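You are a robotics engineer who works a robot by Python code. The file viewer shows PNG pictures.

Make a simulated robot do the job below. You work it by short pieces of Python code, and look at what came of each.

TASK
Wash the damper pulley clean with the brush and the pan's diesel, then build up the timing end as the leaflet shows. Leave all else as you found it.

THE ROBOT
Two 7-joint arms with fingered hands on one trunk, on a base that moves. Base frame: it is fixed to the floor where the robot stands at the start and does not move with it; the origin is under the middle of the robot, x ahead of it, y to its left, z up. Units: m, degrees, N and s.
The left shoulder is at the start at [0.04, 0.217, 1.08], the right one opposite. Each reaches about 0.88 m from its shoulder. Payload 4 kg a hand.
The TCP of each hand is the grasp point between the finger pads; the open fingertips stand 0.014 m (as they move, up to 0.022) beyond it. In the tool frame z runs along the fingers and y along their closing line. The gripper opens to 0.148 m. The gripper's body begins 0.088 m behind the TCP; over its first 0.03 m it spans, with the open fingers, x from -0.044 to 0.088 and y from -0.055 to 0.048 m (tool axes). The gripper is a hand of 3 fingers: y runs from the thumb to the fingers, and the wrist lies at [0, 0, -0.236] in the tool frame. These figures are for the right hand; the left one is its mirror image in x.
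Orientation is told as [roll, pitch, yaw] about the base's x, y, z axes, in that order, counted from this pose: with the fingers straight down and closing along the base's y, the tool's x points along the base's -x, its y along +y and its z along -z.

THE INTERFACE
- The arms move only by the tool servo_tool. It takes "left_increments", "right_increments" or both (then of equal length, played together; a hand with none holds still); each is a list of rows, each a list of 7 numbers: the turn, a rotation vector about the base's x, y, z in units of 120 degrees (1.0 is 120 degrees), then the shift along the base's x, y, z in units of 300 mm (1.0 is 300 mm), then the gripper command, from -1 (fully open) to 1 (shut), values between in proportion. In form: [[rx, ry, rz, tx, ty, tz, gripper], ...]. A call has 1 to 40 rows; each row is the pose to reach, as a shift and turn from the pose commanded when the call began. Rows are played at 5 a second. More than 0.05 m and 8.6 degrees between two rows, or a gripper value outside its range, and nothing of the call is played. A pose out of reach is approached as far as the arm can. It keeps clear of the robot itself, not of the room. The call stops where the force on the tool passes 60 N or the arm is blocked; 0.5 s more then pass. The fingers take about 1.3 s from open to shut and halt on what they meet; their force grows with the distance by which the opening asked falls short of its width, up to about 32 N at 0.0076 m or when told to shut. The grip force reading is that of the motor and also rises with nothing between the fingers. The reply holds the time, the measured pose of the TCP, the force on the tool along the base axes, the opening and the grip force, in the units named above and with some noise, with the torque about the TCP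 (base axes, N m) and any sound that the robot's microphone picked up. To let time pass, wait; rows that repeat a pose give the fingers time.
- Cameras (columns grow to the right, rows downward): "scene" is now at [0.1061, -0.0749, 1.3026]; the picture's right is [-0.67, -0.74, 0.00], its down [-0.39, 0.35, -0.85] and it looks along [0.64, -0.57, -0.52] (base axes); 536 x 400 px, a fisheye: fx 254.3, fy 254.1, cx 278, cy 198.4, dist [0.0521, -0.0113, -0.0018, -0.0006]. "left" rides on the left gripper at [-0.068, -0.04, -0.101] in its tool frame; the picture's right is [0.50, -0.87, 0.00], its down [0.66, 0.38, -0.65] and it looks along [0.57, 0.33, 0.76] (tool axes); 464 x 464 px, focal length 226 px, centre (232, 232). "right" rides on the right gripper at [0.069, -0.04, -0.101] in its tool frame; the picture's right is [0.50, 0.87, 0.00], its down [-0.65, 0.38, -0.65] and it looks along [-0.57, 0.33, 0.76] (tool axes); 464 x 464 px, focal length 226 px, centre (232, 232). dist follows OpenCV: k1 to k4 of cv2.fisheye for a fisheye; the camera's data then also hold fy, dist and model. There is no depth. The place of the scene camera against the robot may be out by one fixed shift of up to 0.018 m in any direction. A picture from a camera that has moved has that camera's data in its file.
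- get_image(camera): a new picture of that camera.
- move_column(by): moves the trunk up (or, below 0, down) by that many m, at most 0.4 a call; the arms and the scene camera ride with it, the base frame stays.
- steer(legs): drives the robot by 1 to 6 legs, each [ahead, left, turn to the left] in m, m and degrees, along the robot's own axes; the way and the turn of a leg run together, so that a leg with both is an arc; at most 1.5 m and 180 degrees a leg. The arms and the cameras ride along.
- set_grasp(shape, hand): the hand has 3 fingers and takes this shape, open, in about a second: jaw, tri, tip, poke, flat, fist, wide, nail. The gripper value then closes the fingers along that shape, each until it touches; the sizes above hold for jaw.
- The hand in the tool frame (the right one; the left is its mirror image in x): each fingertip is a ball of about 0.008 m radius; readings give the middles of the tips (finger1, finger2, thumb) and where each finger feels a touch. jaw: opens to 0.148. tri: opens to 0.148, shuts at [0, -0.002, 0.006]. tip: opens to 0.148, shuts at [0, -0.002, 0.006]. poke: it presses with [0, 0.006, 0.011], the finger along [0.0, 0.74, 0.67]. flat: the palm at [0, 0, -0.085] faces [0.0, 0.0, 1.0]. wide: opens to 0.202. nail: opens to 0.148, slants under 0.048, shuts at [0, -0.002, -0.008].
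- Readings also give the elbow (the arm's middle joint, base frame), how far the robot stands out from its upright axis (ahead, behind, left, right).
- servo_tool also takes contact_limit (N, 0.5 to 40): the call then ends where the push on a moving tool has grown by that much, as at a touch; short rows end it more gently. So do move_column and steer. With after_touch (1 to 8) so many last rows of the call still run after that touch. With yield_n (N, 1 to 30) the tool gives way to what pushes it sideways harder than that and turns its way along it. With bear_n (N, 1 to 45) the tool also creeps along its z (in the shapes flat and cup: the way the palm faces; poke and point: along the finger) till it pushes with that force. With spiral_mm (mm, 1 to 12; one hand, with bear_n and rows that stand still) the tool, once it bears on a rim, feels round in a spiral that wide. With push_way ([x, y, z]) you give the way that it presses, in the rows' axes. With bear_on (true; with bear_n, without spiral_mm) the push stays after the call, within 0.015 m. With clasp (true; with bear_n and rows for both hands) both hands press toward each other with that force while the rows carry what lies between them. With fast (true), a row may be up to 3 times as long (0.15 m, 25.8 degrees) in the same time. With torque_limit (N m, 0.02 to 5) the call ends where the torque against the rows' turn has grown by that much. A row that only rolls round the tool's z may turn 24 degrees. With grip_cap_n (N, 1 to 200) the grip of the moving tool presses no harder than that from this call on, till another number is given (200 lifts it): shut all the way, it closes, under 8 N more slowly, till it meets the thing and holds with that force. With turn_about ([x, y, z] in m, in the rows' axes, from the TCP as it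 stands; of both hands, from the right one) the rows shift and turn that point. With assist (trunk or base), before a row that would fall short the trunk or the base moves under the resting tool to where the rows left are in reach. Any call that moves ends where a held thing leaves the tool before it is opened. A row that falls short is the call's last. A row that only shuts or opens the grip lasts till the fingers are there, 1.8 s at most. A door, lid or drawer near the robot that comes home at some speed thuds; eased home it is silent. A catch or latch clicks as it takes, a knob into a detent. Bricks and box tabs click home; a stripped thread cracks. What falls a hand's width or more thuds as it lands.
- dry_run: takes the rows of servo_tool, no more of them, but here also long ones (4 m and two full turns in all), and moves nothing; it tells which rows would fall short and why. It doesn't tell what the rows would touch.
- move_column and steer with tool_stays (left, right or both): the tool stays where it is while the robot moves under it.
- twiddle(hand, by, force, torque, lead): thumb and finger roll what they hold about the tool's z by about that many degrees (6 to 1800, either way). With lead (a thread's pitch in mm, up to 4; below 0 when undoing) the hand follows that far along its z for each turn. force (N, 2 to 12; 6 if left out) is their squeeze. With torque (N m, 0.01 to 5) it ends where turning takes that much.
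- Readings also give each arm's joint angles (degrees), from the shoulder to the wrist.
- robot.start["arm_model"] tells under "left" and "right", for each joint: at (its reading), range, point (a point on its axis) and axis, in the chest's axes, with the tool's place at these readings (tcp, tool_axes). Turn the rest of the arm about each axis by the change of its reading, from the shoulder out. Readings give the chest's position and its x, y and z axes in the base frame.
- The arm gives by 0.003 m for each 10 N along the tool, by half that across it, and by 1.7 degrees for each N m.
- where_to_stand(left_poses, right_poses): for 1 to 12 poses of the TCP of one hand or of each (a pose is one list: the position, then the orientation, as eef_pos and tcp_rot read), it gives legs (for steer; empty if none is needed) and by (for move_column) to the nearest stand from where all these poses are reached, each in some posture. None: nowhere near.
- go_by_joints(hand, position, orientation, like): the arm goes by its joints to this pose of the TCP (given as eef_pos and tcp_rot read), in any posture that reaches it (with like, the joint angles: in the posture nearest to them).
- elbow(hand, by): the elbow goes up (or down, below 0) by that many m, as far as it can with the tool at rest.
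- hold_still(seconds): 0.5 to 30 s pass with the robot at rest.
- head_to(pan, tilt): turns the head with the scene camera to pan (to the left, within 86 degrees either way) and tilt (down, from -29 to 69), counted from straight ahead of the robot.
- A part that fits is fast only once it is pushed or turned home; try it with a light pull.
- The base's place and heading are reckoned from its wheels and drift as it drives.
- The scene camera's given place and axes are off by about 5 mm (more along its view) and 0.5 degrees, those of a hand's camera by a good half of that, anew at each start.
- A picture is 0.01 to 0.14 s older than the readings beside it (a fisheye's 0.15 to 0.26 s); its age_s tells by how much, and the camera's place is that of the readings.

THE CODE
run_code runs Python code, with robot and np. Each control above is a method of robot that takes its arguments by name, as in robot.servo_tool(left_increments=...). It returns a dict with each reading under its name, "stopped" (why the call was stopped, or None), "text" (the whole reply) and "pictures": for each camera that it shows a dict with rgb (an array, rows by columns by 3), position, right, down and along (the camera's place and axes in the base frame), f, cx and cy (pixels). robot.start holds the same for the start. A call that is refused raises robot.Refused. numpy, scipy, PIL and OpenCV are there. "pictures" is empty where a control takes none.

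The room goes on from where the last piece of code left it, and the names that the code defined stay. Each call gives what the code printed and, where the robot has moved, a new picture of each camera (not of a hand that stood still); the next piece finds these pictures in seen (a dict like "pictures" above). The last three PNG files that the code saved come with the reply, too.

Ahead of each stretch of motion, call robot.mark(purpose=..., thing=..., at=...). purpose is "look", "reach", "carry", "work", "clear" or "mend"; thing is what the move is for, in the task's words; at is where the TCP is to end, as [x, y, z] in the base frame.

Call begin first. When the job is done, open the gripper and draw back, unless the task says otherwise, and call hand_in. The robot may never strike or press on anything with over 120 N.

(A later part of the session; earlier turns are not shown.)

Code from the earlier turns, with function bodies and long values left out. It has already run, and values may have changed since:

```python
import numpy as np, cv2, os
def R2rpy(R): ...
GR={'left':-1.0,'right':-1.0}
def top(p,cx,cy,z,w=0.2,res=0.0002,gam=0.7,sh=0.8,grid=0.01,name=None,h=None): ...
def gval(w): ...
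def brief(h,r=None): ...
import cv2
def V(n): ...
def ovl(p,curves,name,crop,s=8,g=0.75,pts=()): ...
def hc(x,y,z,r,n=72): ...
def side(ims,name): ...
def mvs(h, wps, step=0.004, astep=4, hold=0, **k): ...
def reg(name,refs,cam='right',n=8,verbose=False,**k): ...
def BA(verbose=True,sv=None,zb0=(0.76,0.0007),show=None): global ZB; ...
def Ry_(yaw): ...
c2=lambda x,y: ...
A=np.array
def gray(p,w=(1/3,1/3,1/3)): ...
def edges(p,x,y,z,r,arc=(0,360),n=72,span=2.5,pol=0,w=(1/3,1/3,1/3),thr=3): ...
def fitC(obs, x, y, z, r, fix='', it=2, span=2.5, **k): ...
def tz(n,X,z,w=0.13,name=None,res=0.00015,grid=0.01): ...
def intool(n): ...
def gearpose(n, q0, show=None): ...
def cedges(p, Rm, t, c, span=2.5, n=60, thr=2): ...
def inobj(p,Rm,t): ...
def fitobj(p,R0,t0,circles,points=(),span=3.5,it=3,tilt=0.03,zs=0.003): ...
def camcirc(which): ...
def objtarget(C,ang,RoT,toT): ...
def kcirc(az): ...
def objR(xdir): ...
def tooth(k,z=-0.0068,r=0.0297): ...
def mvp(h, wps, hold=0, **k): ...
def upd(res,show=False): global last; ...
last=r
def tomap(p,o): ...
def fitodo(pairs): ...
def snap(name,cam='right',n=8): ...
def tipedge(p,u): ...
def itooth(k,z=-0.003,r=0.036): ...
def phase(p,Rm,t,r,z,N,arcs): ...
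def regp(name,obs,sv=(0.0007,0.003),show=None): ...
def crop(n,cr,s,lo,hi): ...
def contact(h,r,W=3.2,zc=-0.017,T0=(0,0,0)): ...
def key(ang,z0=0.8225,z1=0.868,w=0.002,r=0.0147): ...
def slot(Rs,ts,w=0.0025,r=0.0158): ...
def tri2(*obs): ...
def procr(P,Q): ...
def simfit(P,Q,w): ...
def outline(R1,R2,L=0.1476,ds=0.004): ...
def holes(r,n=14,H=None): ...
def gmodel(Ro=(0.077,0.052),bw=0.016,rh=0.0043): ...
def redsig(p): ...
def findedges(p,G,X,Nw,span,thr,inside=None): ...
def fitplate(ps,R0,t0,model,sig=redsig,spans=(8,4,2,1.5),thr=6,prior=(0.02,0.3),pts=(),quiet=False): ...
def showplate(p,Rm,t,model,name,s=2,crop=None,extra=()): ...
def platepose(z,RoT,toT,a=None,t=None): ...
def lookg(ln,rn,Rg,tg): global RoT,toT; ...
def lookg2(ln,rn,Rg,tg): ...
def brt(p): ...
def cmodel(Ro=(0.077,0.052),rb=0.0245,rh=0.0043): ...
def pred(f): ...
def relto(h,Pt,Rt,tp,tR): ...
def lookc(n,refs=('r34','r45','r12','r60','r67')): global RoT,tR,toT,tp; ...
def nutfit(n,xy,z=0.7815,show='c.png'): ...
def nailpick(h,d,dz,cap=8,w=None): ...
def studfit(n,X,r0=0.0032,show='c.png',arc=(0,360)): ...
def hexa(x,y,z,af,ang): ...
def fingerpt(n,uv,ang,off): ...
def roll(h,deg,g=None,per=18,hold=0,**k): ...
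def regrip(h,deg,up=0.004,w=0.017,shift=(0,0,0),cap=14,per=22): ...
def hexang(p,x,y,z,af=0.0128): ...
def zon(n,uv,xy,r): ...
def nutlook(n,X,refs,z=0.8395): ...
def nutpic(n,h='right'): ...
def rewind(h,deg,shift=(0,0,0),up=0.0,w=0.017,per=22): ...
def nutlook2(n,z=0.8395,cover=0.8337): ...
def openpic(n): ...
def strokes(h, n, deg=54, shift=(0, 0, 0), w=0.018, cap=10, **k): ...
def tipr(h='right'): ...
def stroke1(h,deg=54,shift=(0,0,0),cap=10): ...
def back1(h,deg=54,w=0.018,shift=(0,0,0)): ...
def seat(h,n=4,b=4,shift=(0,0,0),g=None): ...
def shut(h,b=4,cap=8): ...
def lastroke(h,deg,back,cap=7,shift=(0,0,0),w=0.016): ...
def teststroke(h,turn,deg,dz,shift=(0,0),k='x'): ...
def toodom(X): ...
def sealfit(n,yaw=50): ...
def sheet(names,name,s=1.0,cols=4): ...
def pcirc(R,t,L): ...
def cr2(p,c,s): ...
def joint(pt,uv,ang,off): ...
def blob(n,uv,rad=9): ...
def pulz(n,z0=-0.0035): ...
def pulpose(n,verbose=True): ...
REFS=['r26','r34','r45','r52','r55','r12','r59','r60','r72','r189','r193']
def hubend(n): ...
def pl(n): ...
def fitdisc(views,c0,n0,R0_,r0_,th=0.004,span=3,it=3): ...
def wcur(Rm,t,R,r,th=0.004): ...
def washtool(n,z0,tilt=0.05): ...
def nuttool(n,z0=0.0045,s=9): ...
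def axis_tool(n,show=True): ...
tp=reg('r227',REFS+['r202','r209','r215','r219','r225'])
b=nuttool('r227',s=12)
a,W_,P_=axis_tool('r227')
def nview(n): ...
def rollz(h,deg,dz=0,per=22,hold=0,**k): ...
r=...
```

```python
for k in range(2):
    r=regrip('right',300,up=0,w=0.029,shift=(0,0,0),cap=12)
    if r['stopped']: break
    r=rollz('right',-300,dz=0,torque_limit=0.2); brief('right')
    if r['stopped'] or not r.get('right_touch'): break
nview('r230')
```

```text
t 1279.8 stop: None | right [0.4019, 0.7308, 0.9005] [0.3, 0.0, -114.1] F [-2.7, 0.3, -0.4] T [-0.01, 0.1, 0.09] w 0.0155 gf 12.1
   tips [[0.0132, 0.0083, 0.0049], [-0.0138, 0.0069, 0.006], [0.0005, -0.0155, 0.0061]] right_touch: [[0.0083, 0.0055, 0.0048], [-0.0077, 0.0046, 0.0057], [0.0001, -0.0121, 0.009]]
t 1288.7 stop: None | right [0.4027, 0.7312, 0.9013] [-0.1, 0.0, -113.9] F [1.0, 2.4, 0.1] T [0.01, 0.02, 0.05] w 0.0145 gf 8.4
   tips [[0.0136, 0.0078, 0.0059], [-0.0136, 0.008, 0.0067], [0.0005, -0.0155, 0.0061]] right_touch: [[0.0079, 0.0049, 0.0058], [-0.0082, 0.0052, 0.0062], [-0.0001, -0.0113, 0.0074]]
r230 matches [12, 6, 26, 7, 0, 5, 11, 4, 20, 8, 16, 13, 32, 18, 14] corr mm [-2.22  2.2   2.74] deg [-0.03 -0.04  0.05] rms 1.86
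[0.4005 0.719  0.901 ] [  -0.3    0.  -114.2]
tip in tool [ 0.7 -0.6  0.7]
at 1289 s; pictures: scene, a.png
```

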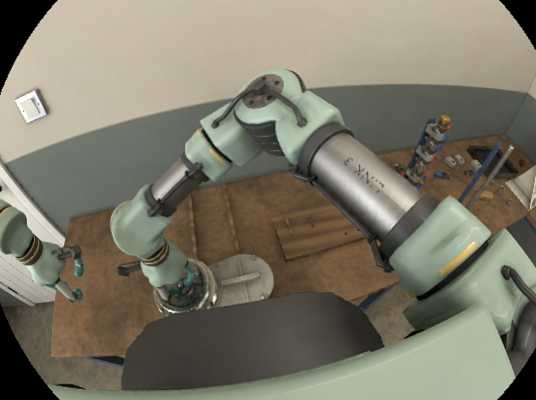

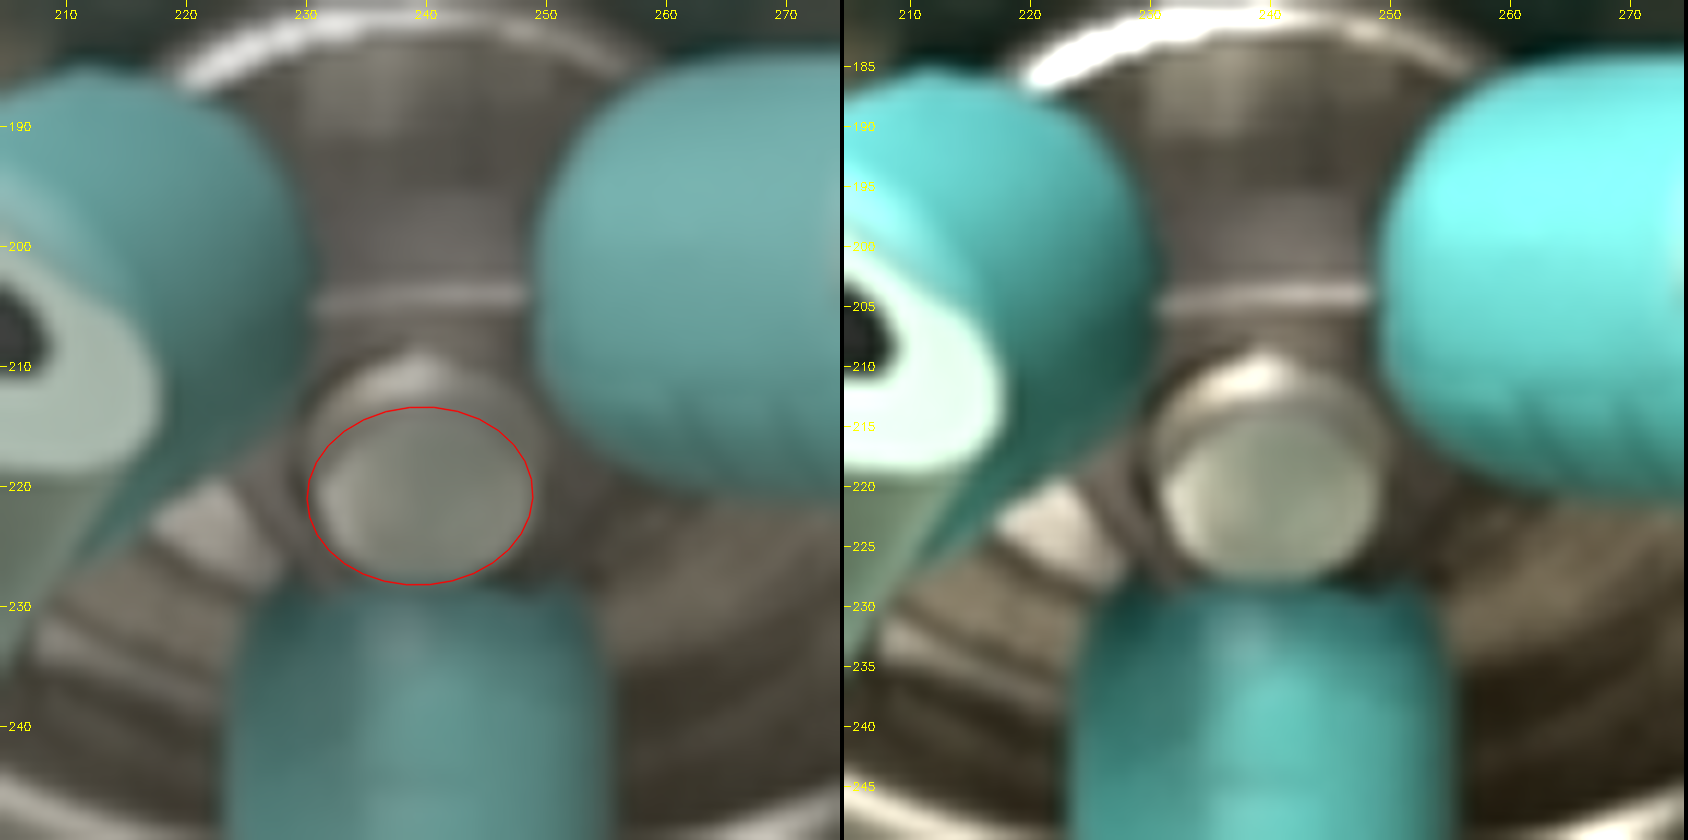

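```python
r=regrip('right',300,up=0,w=0.029,shift=(0,0,0),cap=14)
if not r['stopped']:
    r=rollz('right',-300,dz=0,per=14,torque_limit=0.2); brief('right')
print([l for l in r['text'].split('\n') if 'heard' in l or 'torque' in l])
nview('r231')
```

```text
t 1299.0 stop: None | right [0.4029, 0.7313, 0.9019] [0.0, -0.1, -114.0] F [-1.9, -1.3, 0.6] T [-0.01, 0.0, 0.1] w 0.0153 gf 14.1
   tips [[0.0142, 0.007, 0.0046], [-0.0111, 0.0088, 0.0056], [0.0005, -0.0155, 0.0061]] right_touch: [[0.009, 0.0054, 0.0058], [-0.0079, 0.0047, 0.0065], [0.0015, -0.0105, 0.0064]]
['left_ft_torque: [0.02, -0.01, 0.02]', 'right_ft_torque: [-0.01, 0.0, 0.1]']
r231 matches [5, 6, 28, 6, 0, 6, 12, 4, 20, 7, 17, 13, 32, 15, 14] corr mm [-1.5   3.39  2.2 ] deg [-0.12 -0.07  0.04] rms 2.26
[0.4009 0.7191 0.9004] [   0.    -0.1 -114.3]
tip in tool [ 0.4 -1.   0.1]
at 1299 s; pictures: scene, a.png
```

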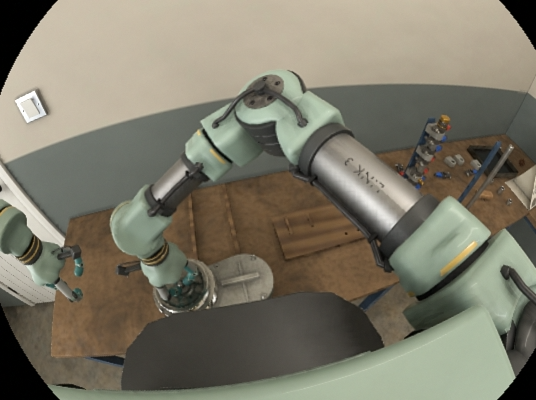

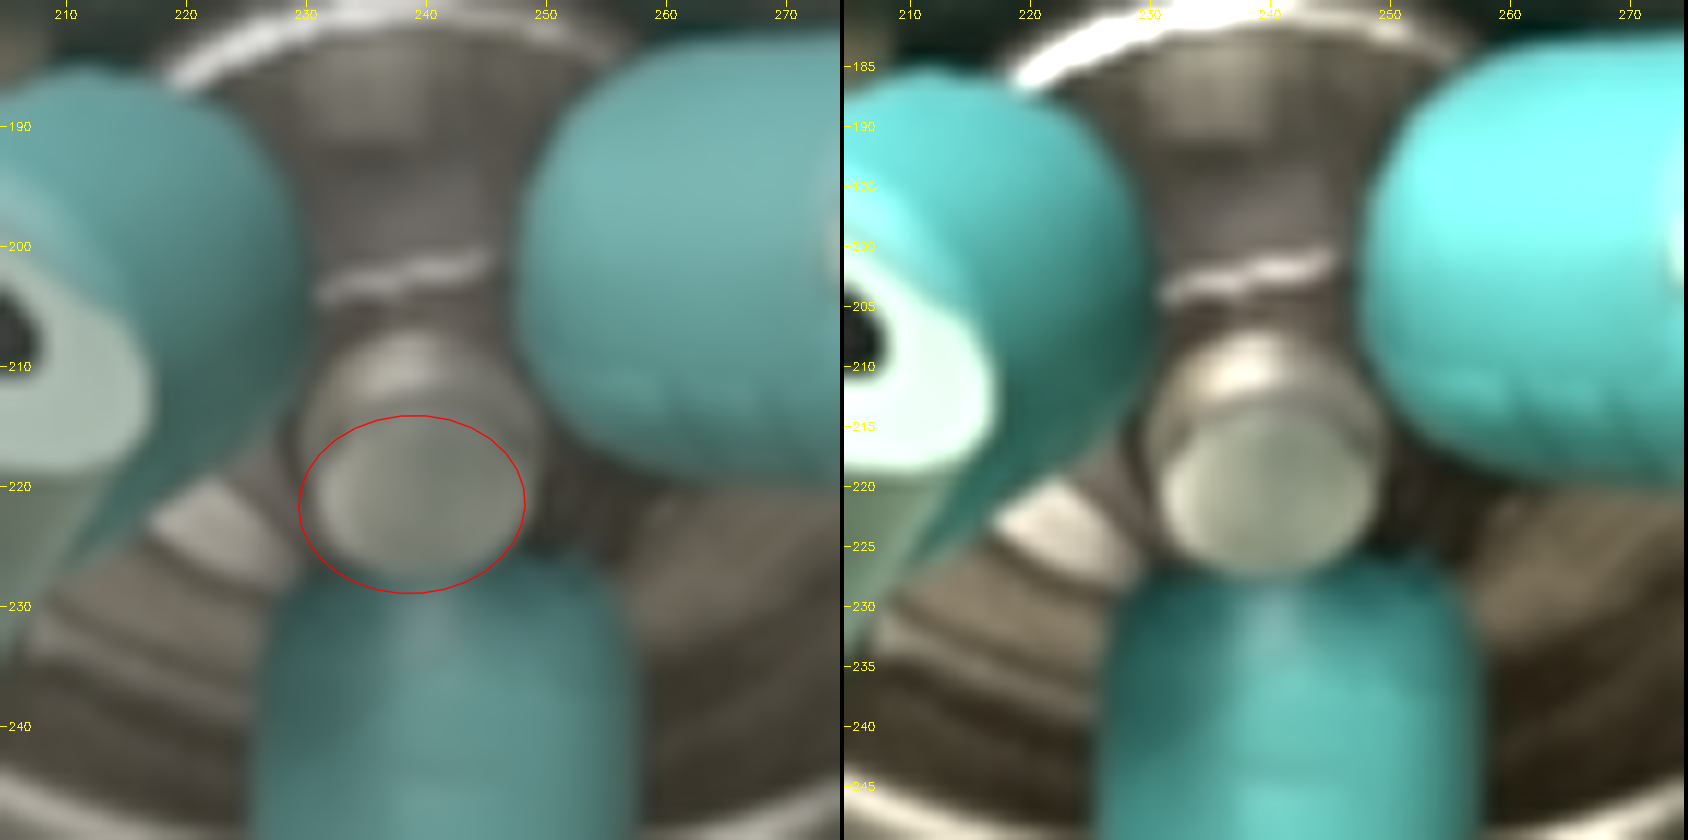

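```python
r=regrip('right',137,up=0,w=0.029,shift=(-0.0005,0,0),cap=20); 
nview('r232'); im1=crop('r232',(205,180,275,250),12,10,150)
r=rollz('right',-90,dz=0,per=7,torque_limit=0.3); brief('right')
print([l for l in r['text'].split('\n') if 'heard' in l or 'torque' in l])
nview('r233'); side([im1,crop('r233',(205,180,275,250),12,10,150)],'a.png')
```

```text
r232 matches [49, 80, 47, 80, 80, 80, 16, 60, 56, 80, 80, 80, 80, 80, 80] corr mm [-0.78 -3.14 -3.9 ] deg [-0.01 -0.06  0.  ] rms 0.41
[0.4007 0.7198 0.9021] [-0.   0.7 22.5]
tip in tool [0.4 0.3 1.8]
t 1307.4 stop: None | right [0.4002, 0.7338, 0.9057] [0.0, 0.4, -67.1] F [-1.2, 3.1, 12.1] T [0.05, 0.05, 0.04] w 0.0103 gf 0.1
   tips [[0.0128, -0.0004, 0.0051], [0.0029, 0.0031, -0.0017], [-0.0006, -0.0119, 0.0046]] right_touch: [-, [0.0032, 0.0006, 0.0041], [-0.0011, -0.0096, 0.0115]]
['left_ft_torque: [-0.02, -0.01, -0.02]', 'right_ft_torque: [0.05, 0.05, 0.04]']
r233 matches [80, 80, 80, 80, 80, 80, 31, 35, 63, 48, 80, 32, 80, 77, 76] corr mm [-4.81  1.6   0.26] deg [-0.03 -0.01 -0.09] rms 0.53
[0.3984 0.72   0.9058] [ -0.1   0.5 -67.2]
tip in tool [-0.8  1.6  5.5]
at 1307 s; pictures: scene, right, a.png
```

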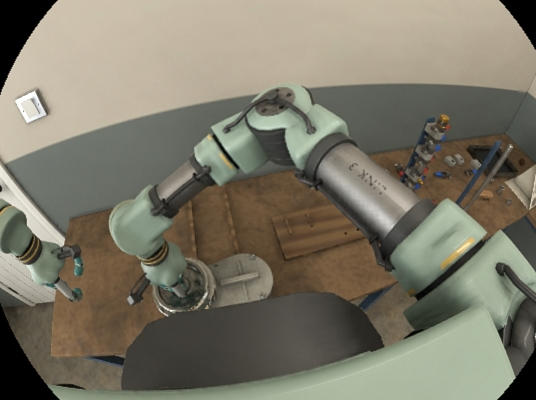

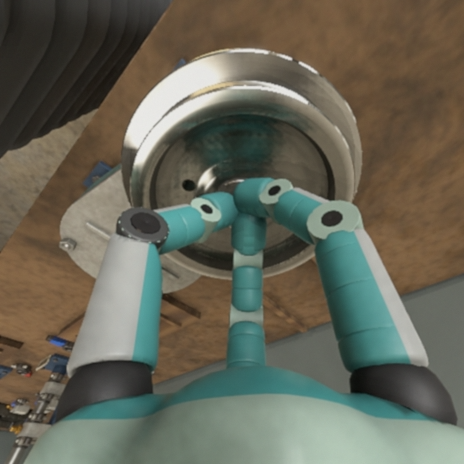

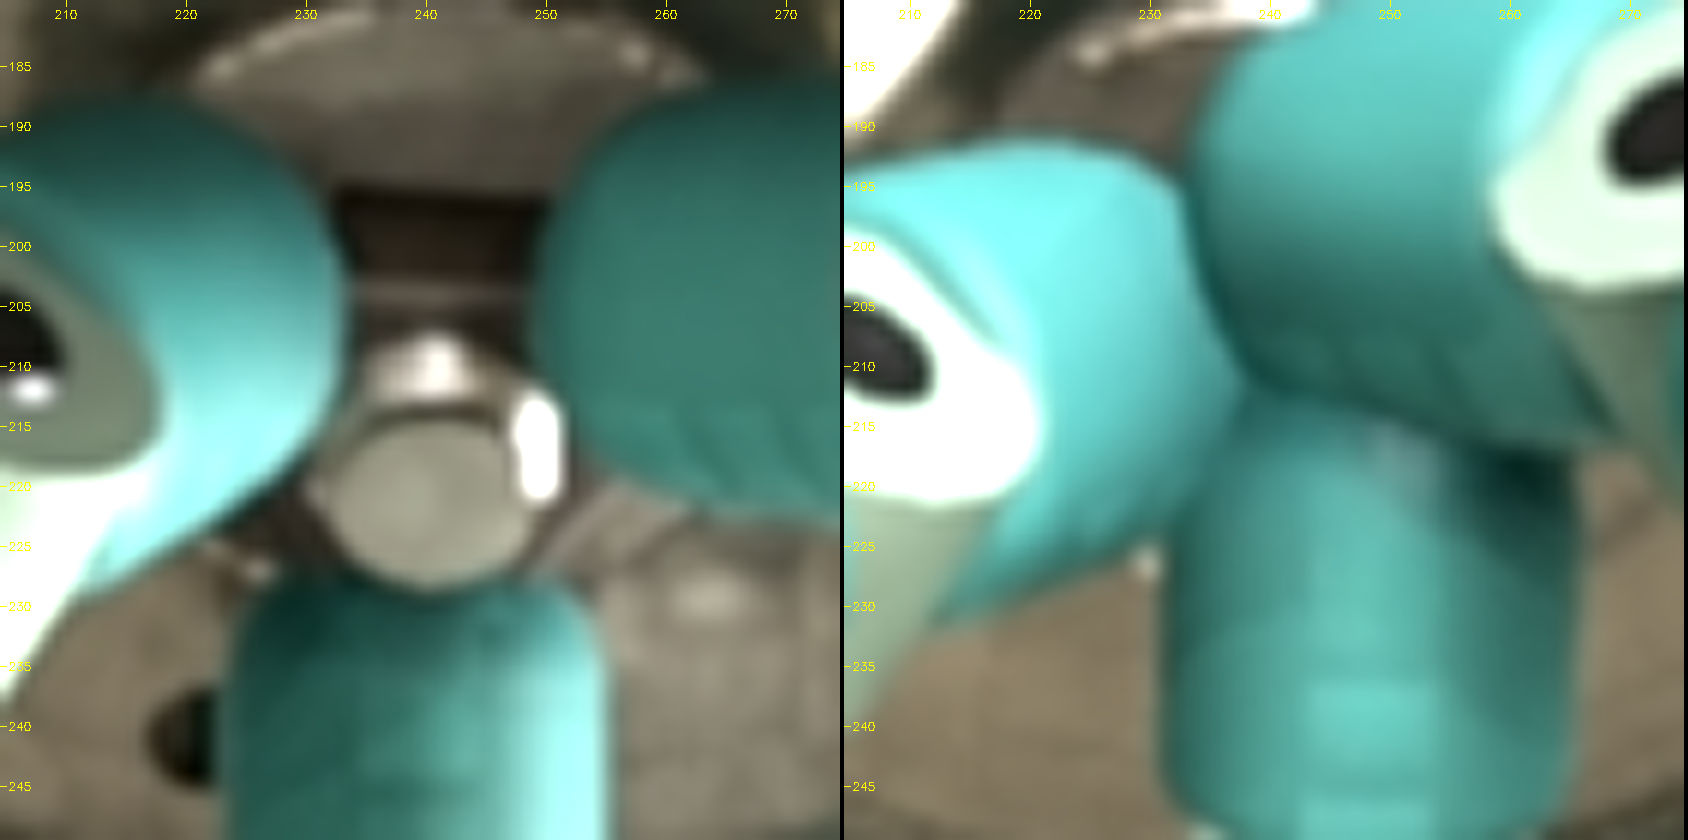

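```python
robot.mark(purpose='mend',thing='pulley nut',at=[0.402,0.733,0.909])
r=mvs('right',[((0,0,0.005),0,gval(0.02),0.003),((0,0,0.008),0,gval(0.032),0.002)]); brief('right')
tp=reg('r234',REFS+['r202','r209','r215','r219']); print(tp[0],R2rpy(tp[1]).round(1))
def nuttop(n,z=0.8955):
    t=top(V(n),0.4002,0.7199,z,w=0.04,res=0.00005,gam=1.0,sh=1.0,grid=None).astype(np.float32); lo,hi=np.percentile(t[200:600,200:600],[1,97]); t=(255*np.clip((t-lo)/(hi-lo),0,1)**0.8).astype(np.uint8).copy()
    for a in range(0,360,10):
        e=A([-np.sin(np.radians(a)),-np.cos(np.radians(a))]); cv2.line(t,tuple((400+e*370).astype(int).tolist()),tuple((400+e*(385 if a%30 else 398)).astype(int).tolist()),(255,255,0),1)
    return t
side([nuttop('r234'),crop('r234',(205,170,275,237),12,10,170)],'a.png'); side([nuttop('r232'),nuttop('r231')],'b.png')
```

```text
t 1308.7 stop: None | right [0.4024, 0.7309, 0.91] [-0.1, 0.1, -67.0] F [-0.5, 0.4, 0.6] T [0.02, -0.01, -0.01] w 0.032 gf 0.0
   tips [[0.0202, 0.0117, 0.0064], [-0.0221, 0.0124, 0.0067], [0.0005, -0.0244, 0.0059]] right no touch
r234 matches [80, 80, 80, 80, 80, 80, 24, 51, 54, 39, 80, 44, 80, 60, 57] corr mm [-3.88  1.08  1.48] deg [ 0.01 -0.01  0.05] rms 0.63
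[0.4008 0.7191 0.9101] [ -0.2   0.3 -67.2]
at 1309 s; pictures: scene, right, a.png, b.png
```

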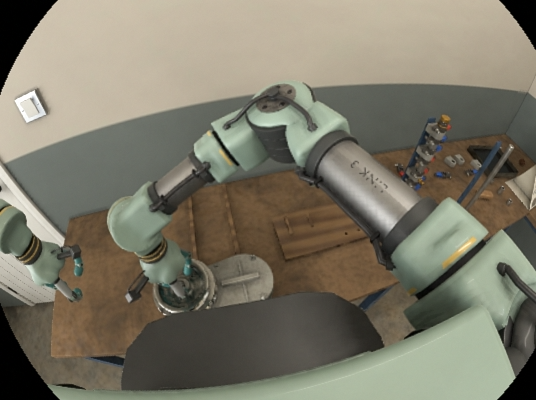

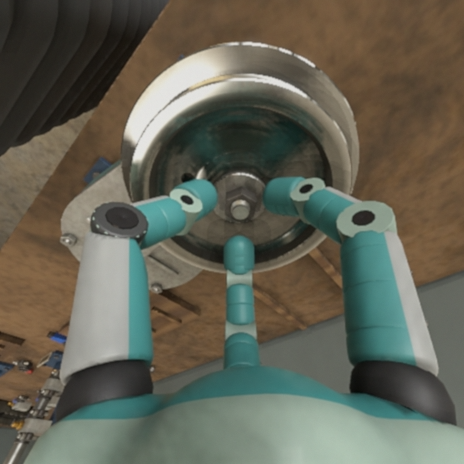

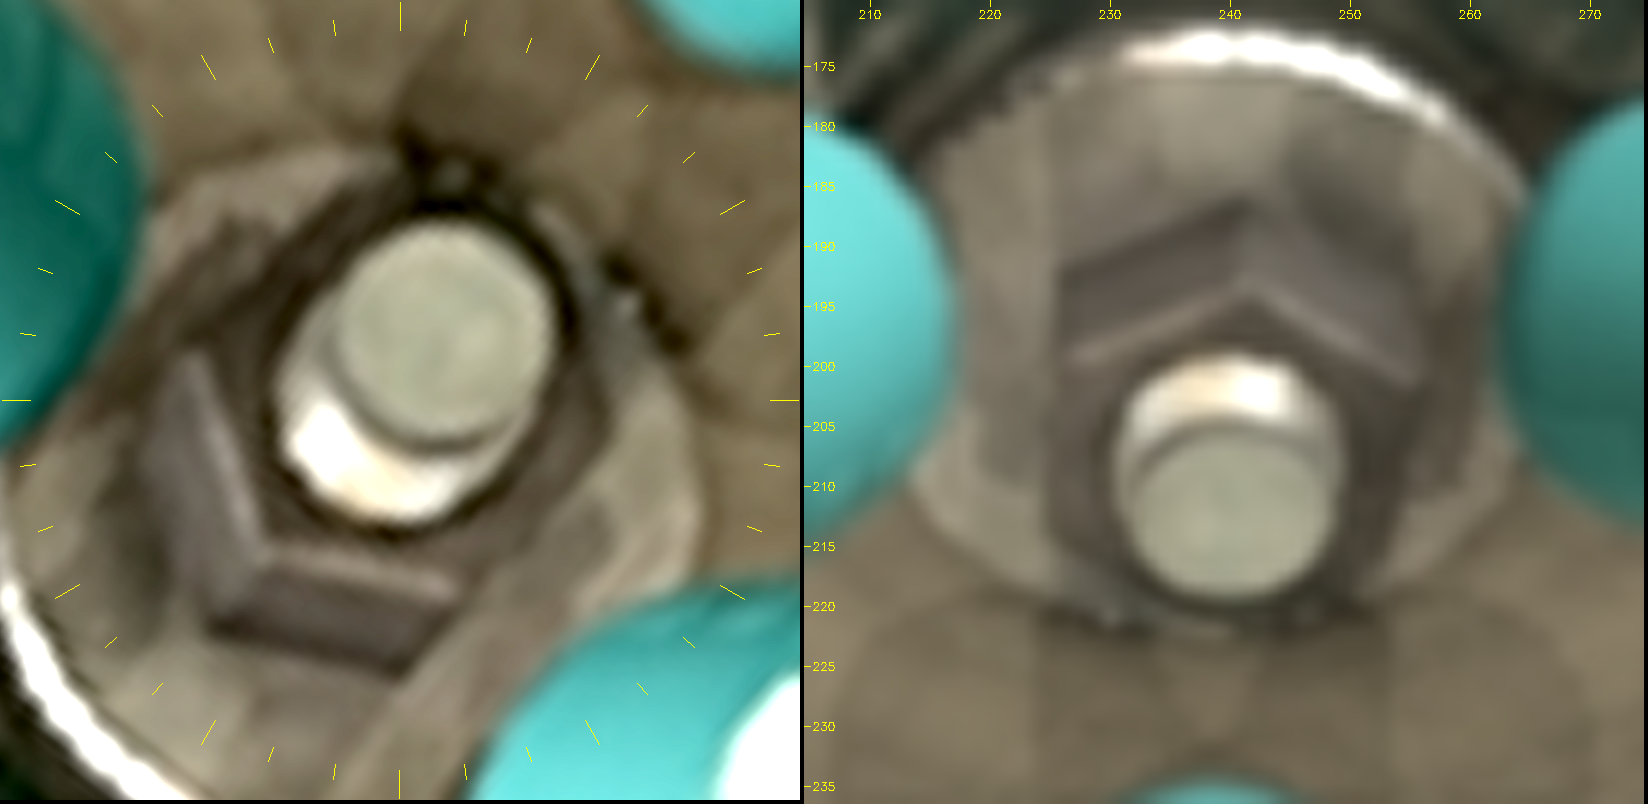

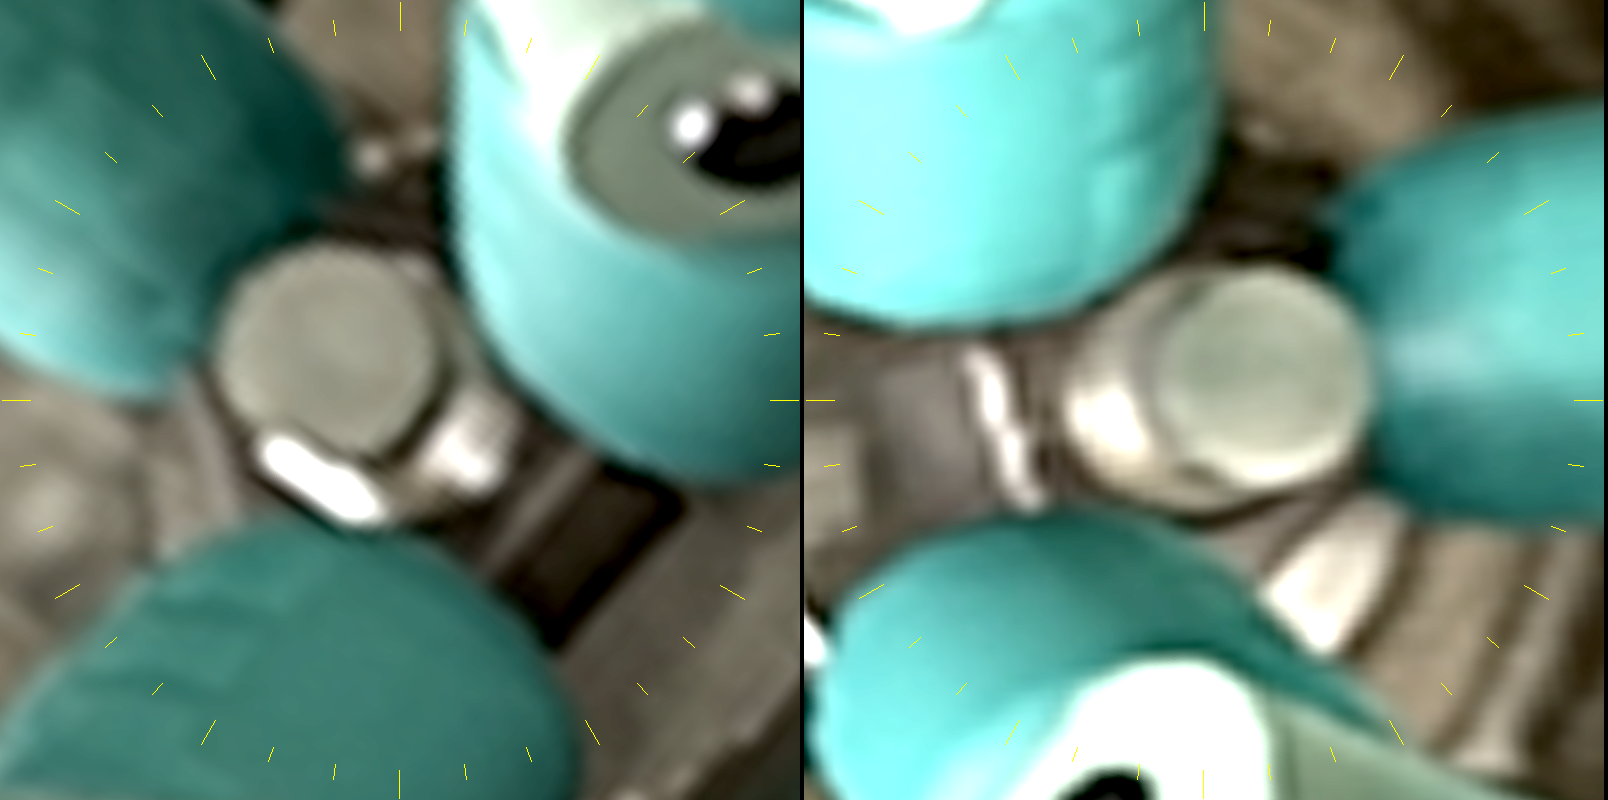

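```python
robot.mark(purpose='work',thing='pulley nut',at=[0.402,0.7315,0.901])
r=mvs('right',[((-0.0005,0.0007,-0.002),27,gval(0.029),0.003),((-0.0005,0.0007,-0.011),27,None,0.003)],astep=9,contact_limit=3); brief('right')
r=robot.servo_tool(right_increments=[[0,0,0,0,0,0,1]]*2,bear_n=3,grip_cap_n=16); GR['right']=1; upd(r,False); brief('right')
tp=reg('r235',REFS+['r202','r209','r215','r219']); print(tp[0],R2rpy(tp[1]).round(1))
r=rollz('right',-20,per=5,hold=1,torque_limit=0.3); brief('right')
tp=reg('r236',REFS+['r202','r209','r215','r219']); print(tp[0],R2rpy(tp[1]).round(1))
side([nuttop('r235'),nuttop('r236')],'a.png')
```

```text
t 1310.4 stop: None | right [0.4025, 0.7314, 0.8987] [0.1, 0.0, -40.0] F [-0.1, 0.1, 0.6] T [-0.01, 0.0, -0.01] w 0.0289 gf 0.1
   tips [[0.0183, 0.0115, 0.0063], [-0.0196, 0.0105, 0.0064], [-0.0001, -0.0218, 0.0056]] right no touch
t 1311.3 stop: None | right [0.4036, 0.7311, 0.8992] [0.2, -0.1, -40.0] F [-0.2, -0.1, 2.7] T [-0.02, -0.02, -0.02] w 0.0211 gf 16.1
   tips [[0.0172, 0.0096, 0.0061], [-0.0172, 0.0102, 0.0061], [-0.0004, -0.0186, 0.0056]] right_touch: [[0.0171, 0.0072, 0.0154], [-0.0162, 0.0078, 0.0146], [0.0014, -0.0204, 0.0148]]
r235 matches [75, 30, 80, 80, 80, 44, 22, 16, 40, 80, 80, 80, 80, 80, 80] corr mm [-3.87 -0.05 -0.62] deg [-0.06 -0.03  0.01] rms 0.47
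[0.4014 0.7199 0.8998] [  0.2   0.1 -40.2]
t 1313.2 stop: None | right [0.4039, 0.7308, 0.8991] [0.2, -0.1, -59.2] F [0.9, -2.0, 4.1] T [0.0, 0.01, 0.24] w 0.0211 gf 16.4
   tips [[0.0198, 0.0056, 0.0064], [-0.0133, 0.0143, 0.0062], [-0.0004, -0.0186, 0.0056]] right_touch: [[0.0174, 0.0087, 0.015], [-0.0136, 0.0119, 0.0154], [0.0028, -0.02, 0.0148]]
r236 matches [80, 80, 80, 58, 78, 79, 43, 49, 61, 36, 80, 46, 80, 24, 31] corr mm [-4.36  0.55  0.24] deg [-0.01 -0.1  -0.02] rms 0.57
[0.4019 0.7195 0.8995] [  0.1  -0.1 -59.4]
at 1313 s; pictures: scene, right, a.png
```

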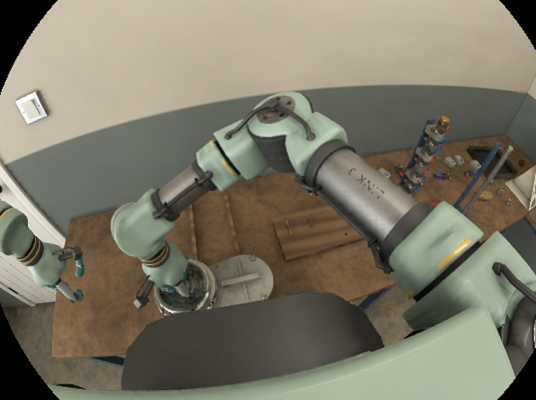

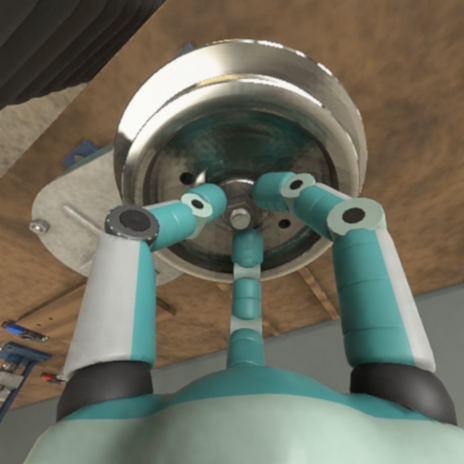

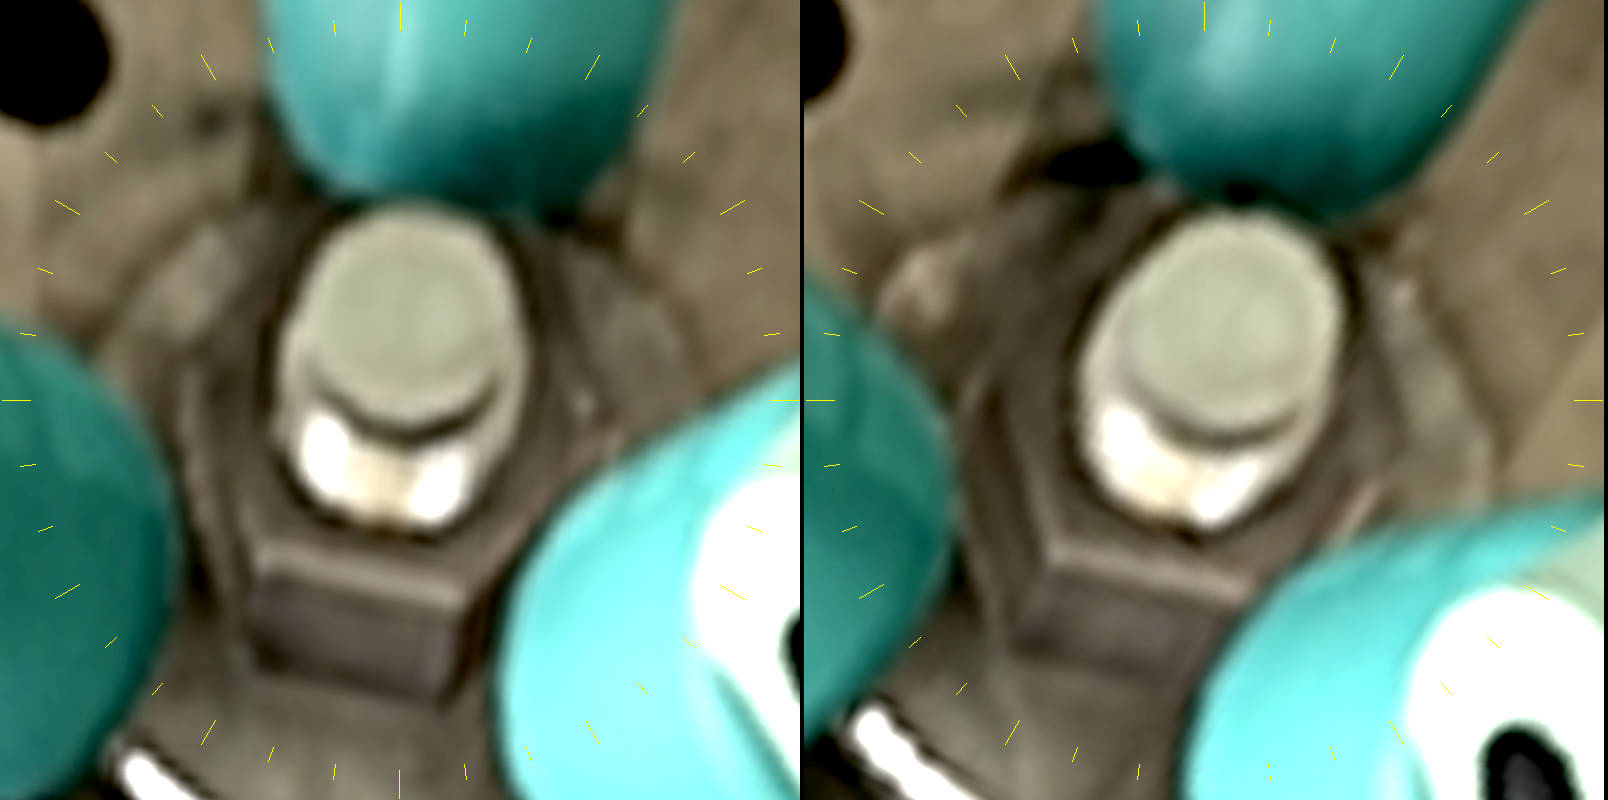

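```python
g=gval(0.029); sh=A([-0.0010,0.0002,0.0024])/0.3
rows=[[0,0,0,0,0,0,g],[0,0,10/120,*sh,g],[0,0,19/120,*sh,g],[0,0,19/120,*sh,1]]
r=robot.servo_tool(right_increments=rows,grip_cap_n=16); GR['right']=1; upd(r,False); brief('right')
tp=reg('r237',REFS+['r202','r209','r215','r219']); print(tp[0],R2rpy(tp[1]).round(1))
if r['right_gripper_width']<0.0185:
    r=rollz('right',-20,per=5,hold=1,torque_limit=0.3); brief('right')
tp=reg('r238',REFS+['r202','r209','r215','r219']); print(tp[0],R2rpy(tp[1]).round(1))
side([nuttop('r237'),nuttop('r238')],'a.png')
```

```text
Traceback (most recent call last):
  File "code408", line 3, in <module>
    r=robot.servo_tool(right_increments=rows,grip_cap_n=16); GR['right']=1; upd(r,False); brief('right')
Refused: row 2 steps farther than a row can; nothing moved
at 1313 s; pictures: scene
```

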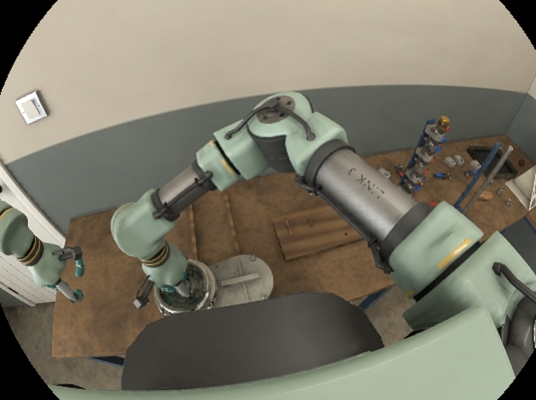

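```python
sh=A([-0.0010,0.0002,0.0027])/0.3
rows=[[0,0,0,0,0,0,g],[0,0,6.5/120,*sh,g],[0,0,13/120,*sh,g],[0,0,19.5/120,*sh,g],[0,0,19.5/120,*sh,1]]
r=robot.servo_tool(right_increments=rows,grip_cap_n=16); GR['right']=1; upd(r,False); brief('right')
tp=reg('r237',REFS+['r202','r209','r215','r219']); print(tp[0],R2rpy(tp[1]).round(1))
if r['right_gripper_width']<0.0185:
    r=rollz('right',-20,per=5,hold=1,torque_limit=0.3); brief('right')
tp=reg('r238',REFS+['r202','r209','r215','r219']); print(tp[0],R2rpy(tp[1]).round(1))
side([nuttop('r237'),nuttop('r238')],'a.png')
```

```text
t 1316.9 stop: None | right [0.4008, 0.7325, 0.9] [0.1, 0.2, -40.5] F [0.0, 0.0, -0.7] T [-0.04, 0.0, 0.01] w 0.0143 gf 11.6
   tips [[0.0114, 0.0073, 0.005], [-0.0141, 0.0087, 0.0063], [0.0001, -0.0138, 0.0064]] right_touch: [[0.0077, 0.0048, 0.0058], [-0.0106, 0.006, 0.0055], [0.0001, -0.009, 0.0063]]
r237 matches [79, 37, 80, 80, 80, 38, 20, 19, 33, 80, 80, 80, 80, 80, 80] corr mm [-4.48 -0.25  0.15] deg [-0.02 -0.07  0.05] rms 0.6
[0.3998 0.7199 0.9014] [  0.    0.3 -40.6]
t 1318.5 stop: None | right [0.4013, 0.732, 0.8998] [0.0, 0.3, -60.5] F [0.1, -2.7, 0.5] T [-0.06, 0.0, 0.13] w 0.0142 gf 15.9
   tips [[0.0141, 0.0053, 0.0045], [-0.0116, 0.0099, 0.0051], [0.0001, -0.0138, 0.0064]] right_touch: [[0.009, 0.0039, 0.0046], [-0.0081, 0.0061, 0.0049], [0.0007, -0.009, 0.0053]]
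r238 matches [80, 80, 80, 77, 80, 80, 39, 58, 71, 41, 80, 45, 80, 35, 44] corr mm [-4.23  0.42  0.99] deg [-0.02 -0.13 -0.01] rms 0.49
[0.4003 0.7192 0.9007] [  0.    0.5 -60.7]
at 1319 s; pictures: scene, right, a.png
```

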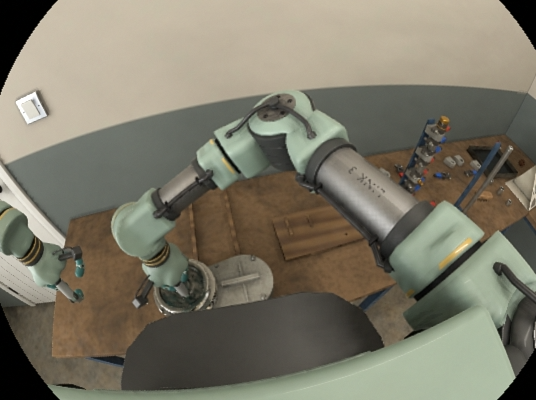

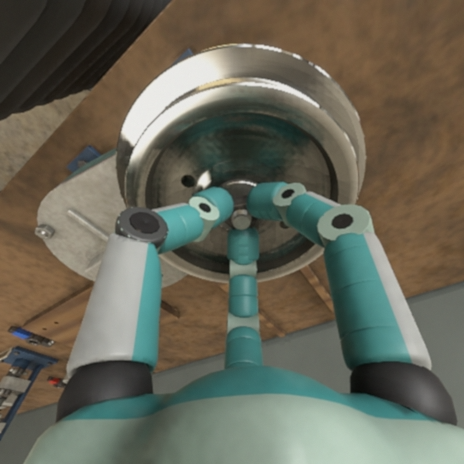

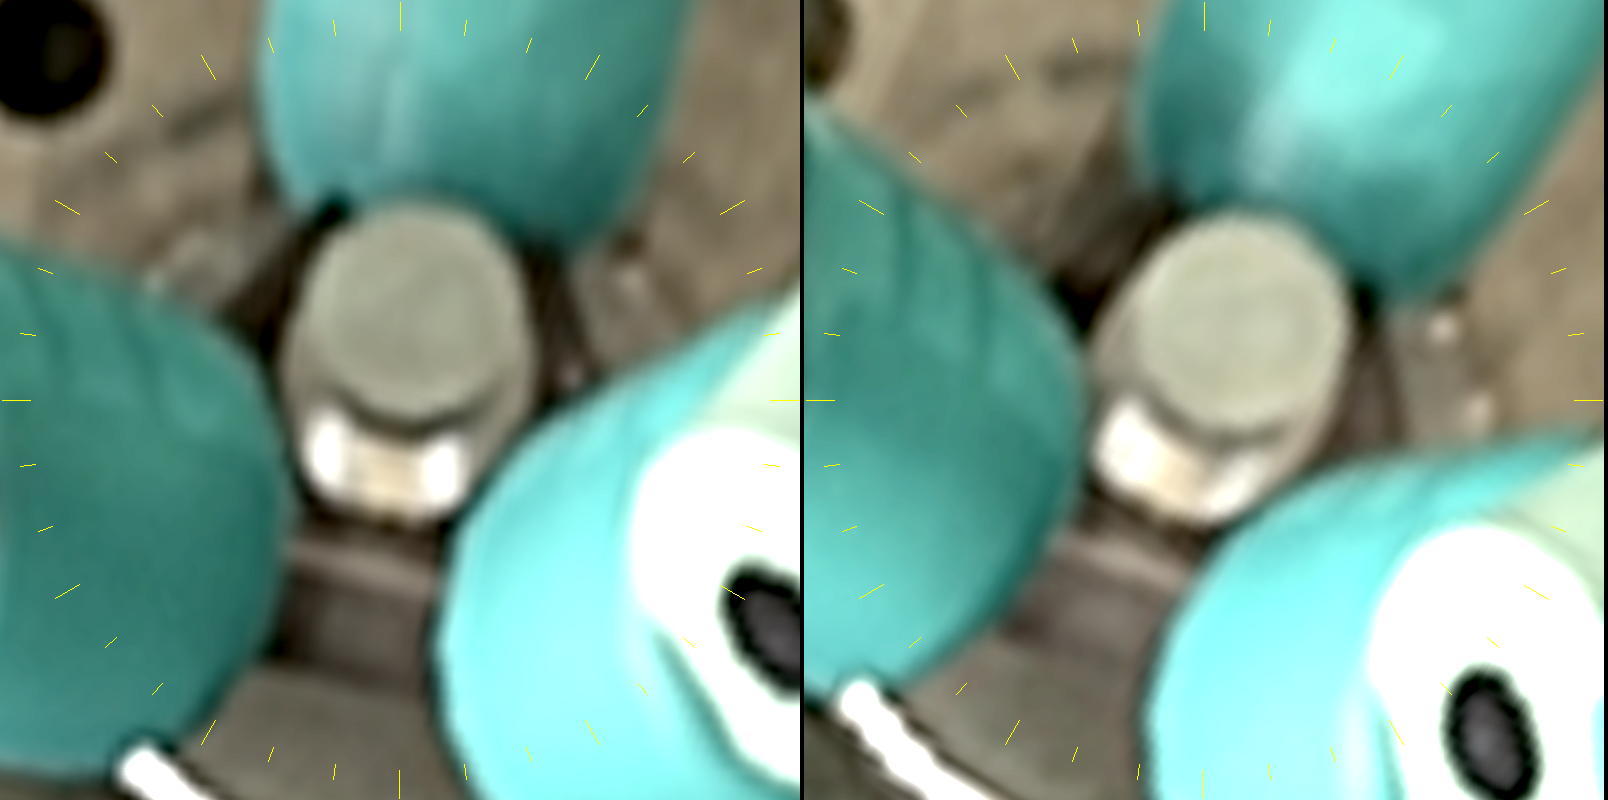

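```python
r=rollz('right',-15,per=5,hold=1,torque_limit=0.2); brief('right')
tp=reg('r239',REFS+['r202','r209','r215','r219']); print(tp[0],R2rpy(tp[1]).round(1))
side([nuttop('r238'),nuttop('r239')],'a.png')
```

```text
t 1319.9 stop: None | right [0.4011, 0.7322, 0.9034] [0.0, 0.1, -75.3] F [0.8, -1.2, 8.1] T [-0.04, 0.04, 0.15] w 0.0137 gf 16.2
   tips [[0.0104, 0.006, 0.0036], [-0.0117, 0.0064, 0.0056], [-0.0003, -0.0093, 0.004]] right_touch: [[0.0072, 0.0068, 0.0116], [-0.0107, 0.0045, 0.0118], [0.0014, -0.0098, 0.0112]]
r239 matches [74, 53, 80, 80, 80, 51, 33, 11, 36, 30, 60, 27, 60, 80, 80] corr mm [-3.73  1.42  1.62] deg [-0.04 -0.07  0.05] rms 0.66
[0.4006 0.7204 0.9038] [  0.1   0.3 -75.6]
at 1320 s; pictures: scene, right, a.png
```

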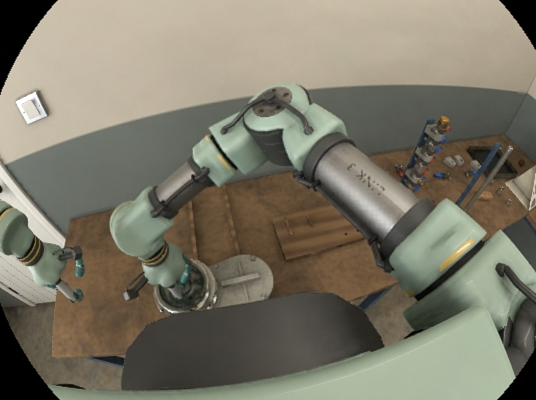

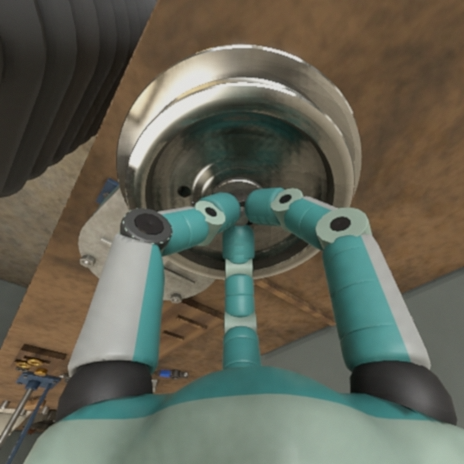

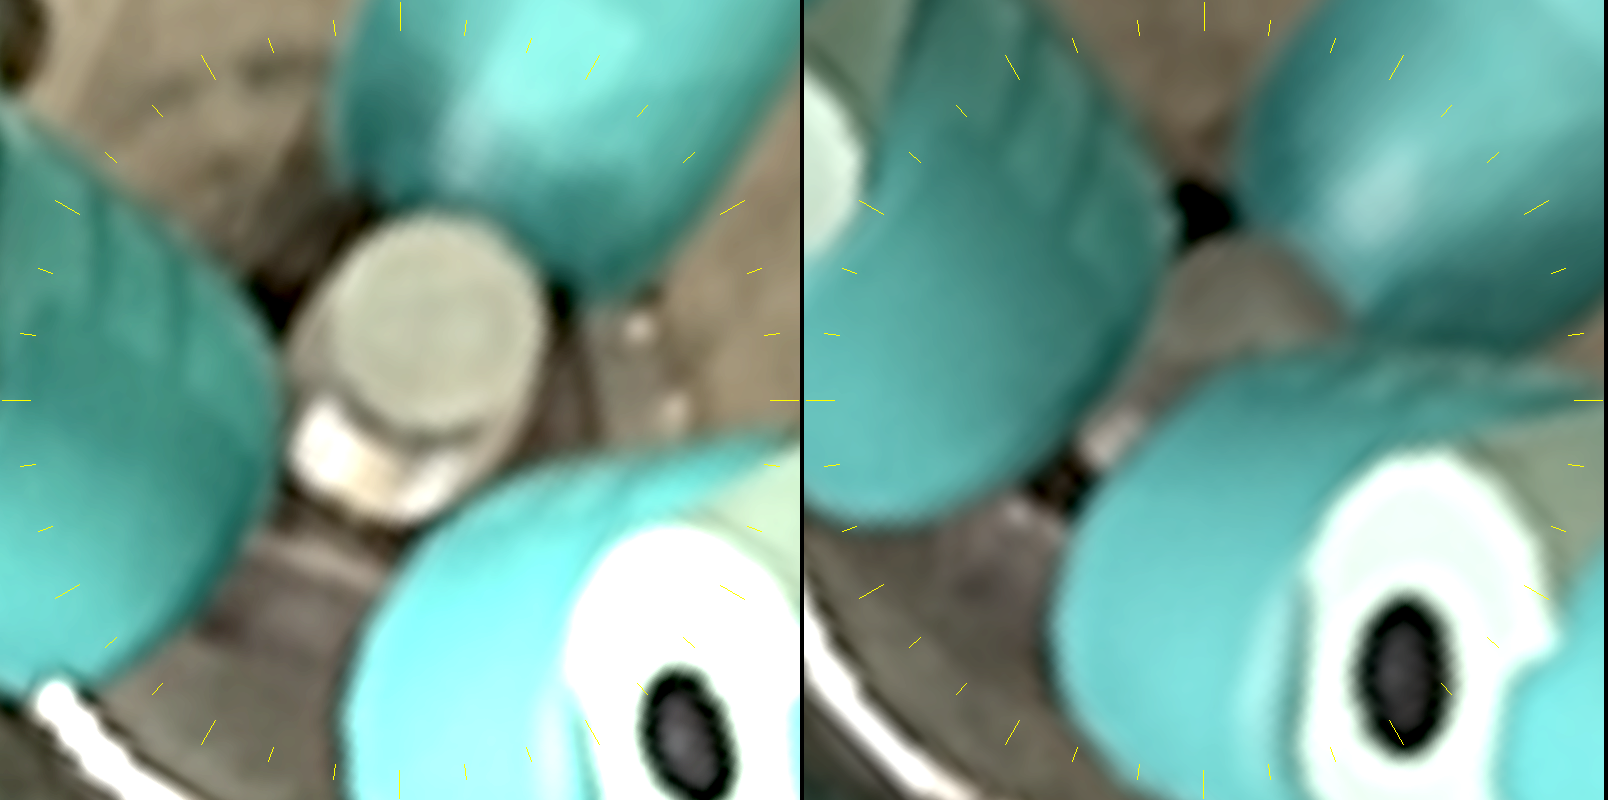

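```python
robot.mark(purpose='mend',thing='pulley nut',at=[0.402,0.732,0.91])
r=mvs('right',[((0,0,0.004),0,gval(0.022),0.002),((0.0005,-0.0005,0.009),8,gval(0.034),0.003)]); brief('right')
tp=reg('r240',REFS+['r202','r209','r215','r219','r234']); print(tp[0],R2rpy(tp[1]).round(1))
side([nuttop('r234'),nuttop('r240')],'a.png'); side([crop('r234',(205,165,275,237),12,10,170),crop('r240',(205,165,275,237),12,10,170)],'b.png')
```

```text
t 1321.2 stop: None | right [0.4026, 0.7315, 0.9108] [-0.1, 0.1, -67.8] F [-0.7, -1.0, 0.7] T [0.01, -0.03, -0.01] w 0.0351 gf 0.1
   tips [[0.0221, 0.0115, 0.0071], [-0.0222, 0.013, 0.0064], [-0.0001, -0.0251, 0.0055]] right no touch
r240 matches [80, 80, 80, 80, 79, 78, 21, 51, 52, 35, 80, 43, 80, 60, 55, 80] corr mm [-3.28  0.39  0.59] deg [ 0.03 -0.02  0.09] rms 0.52
[0.401  0.7187 0.9104] [ -0.1   0.2 -68. ]
at 1321 s; pictures: scene, right, a.png, b.png
```

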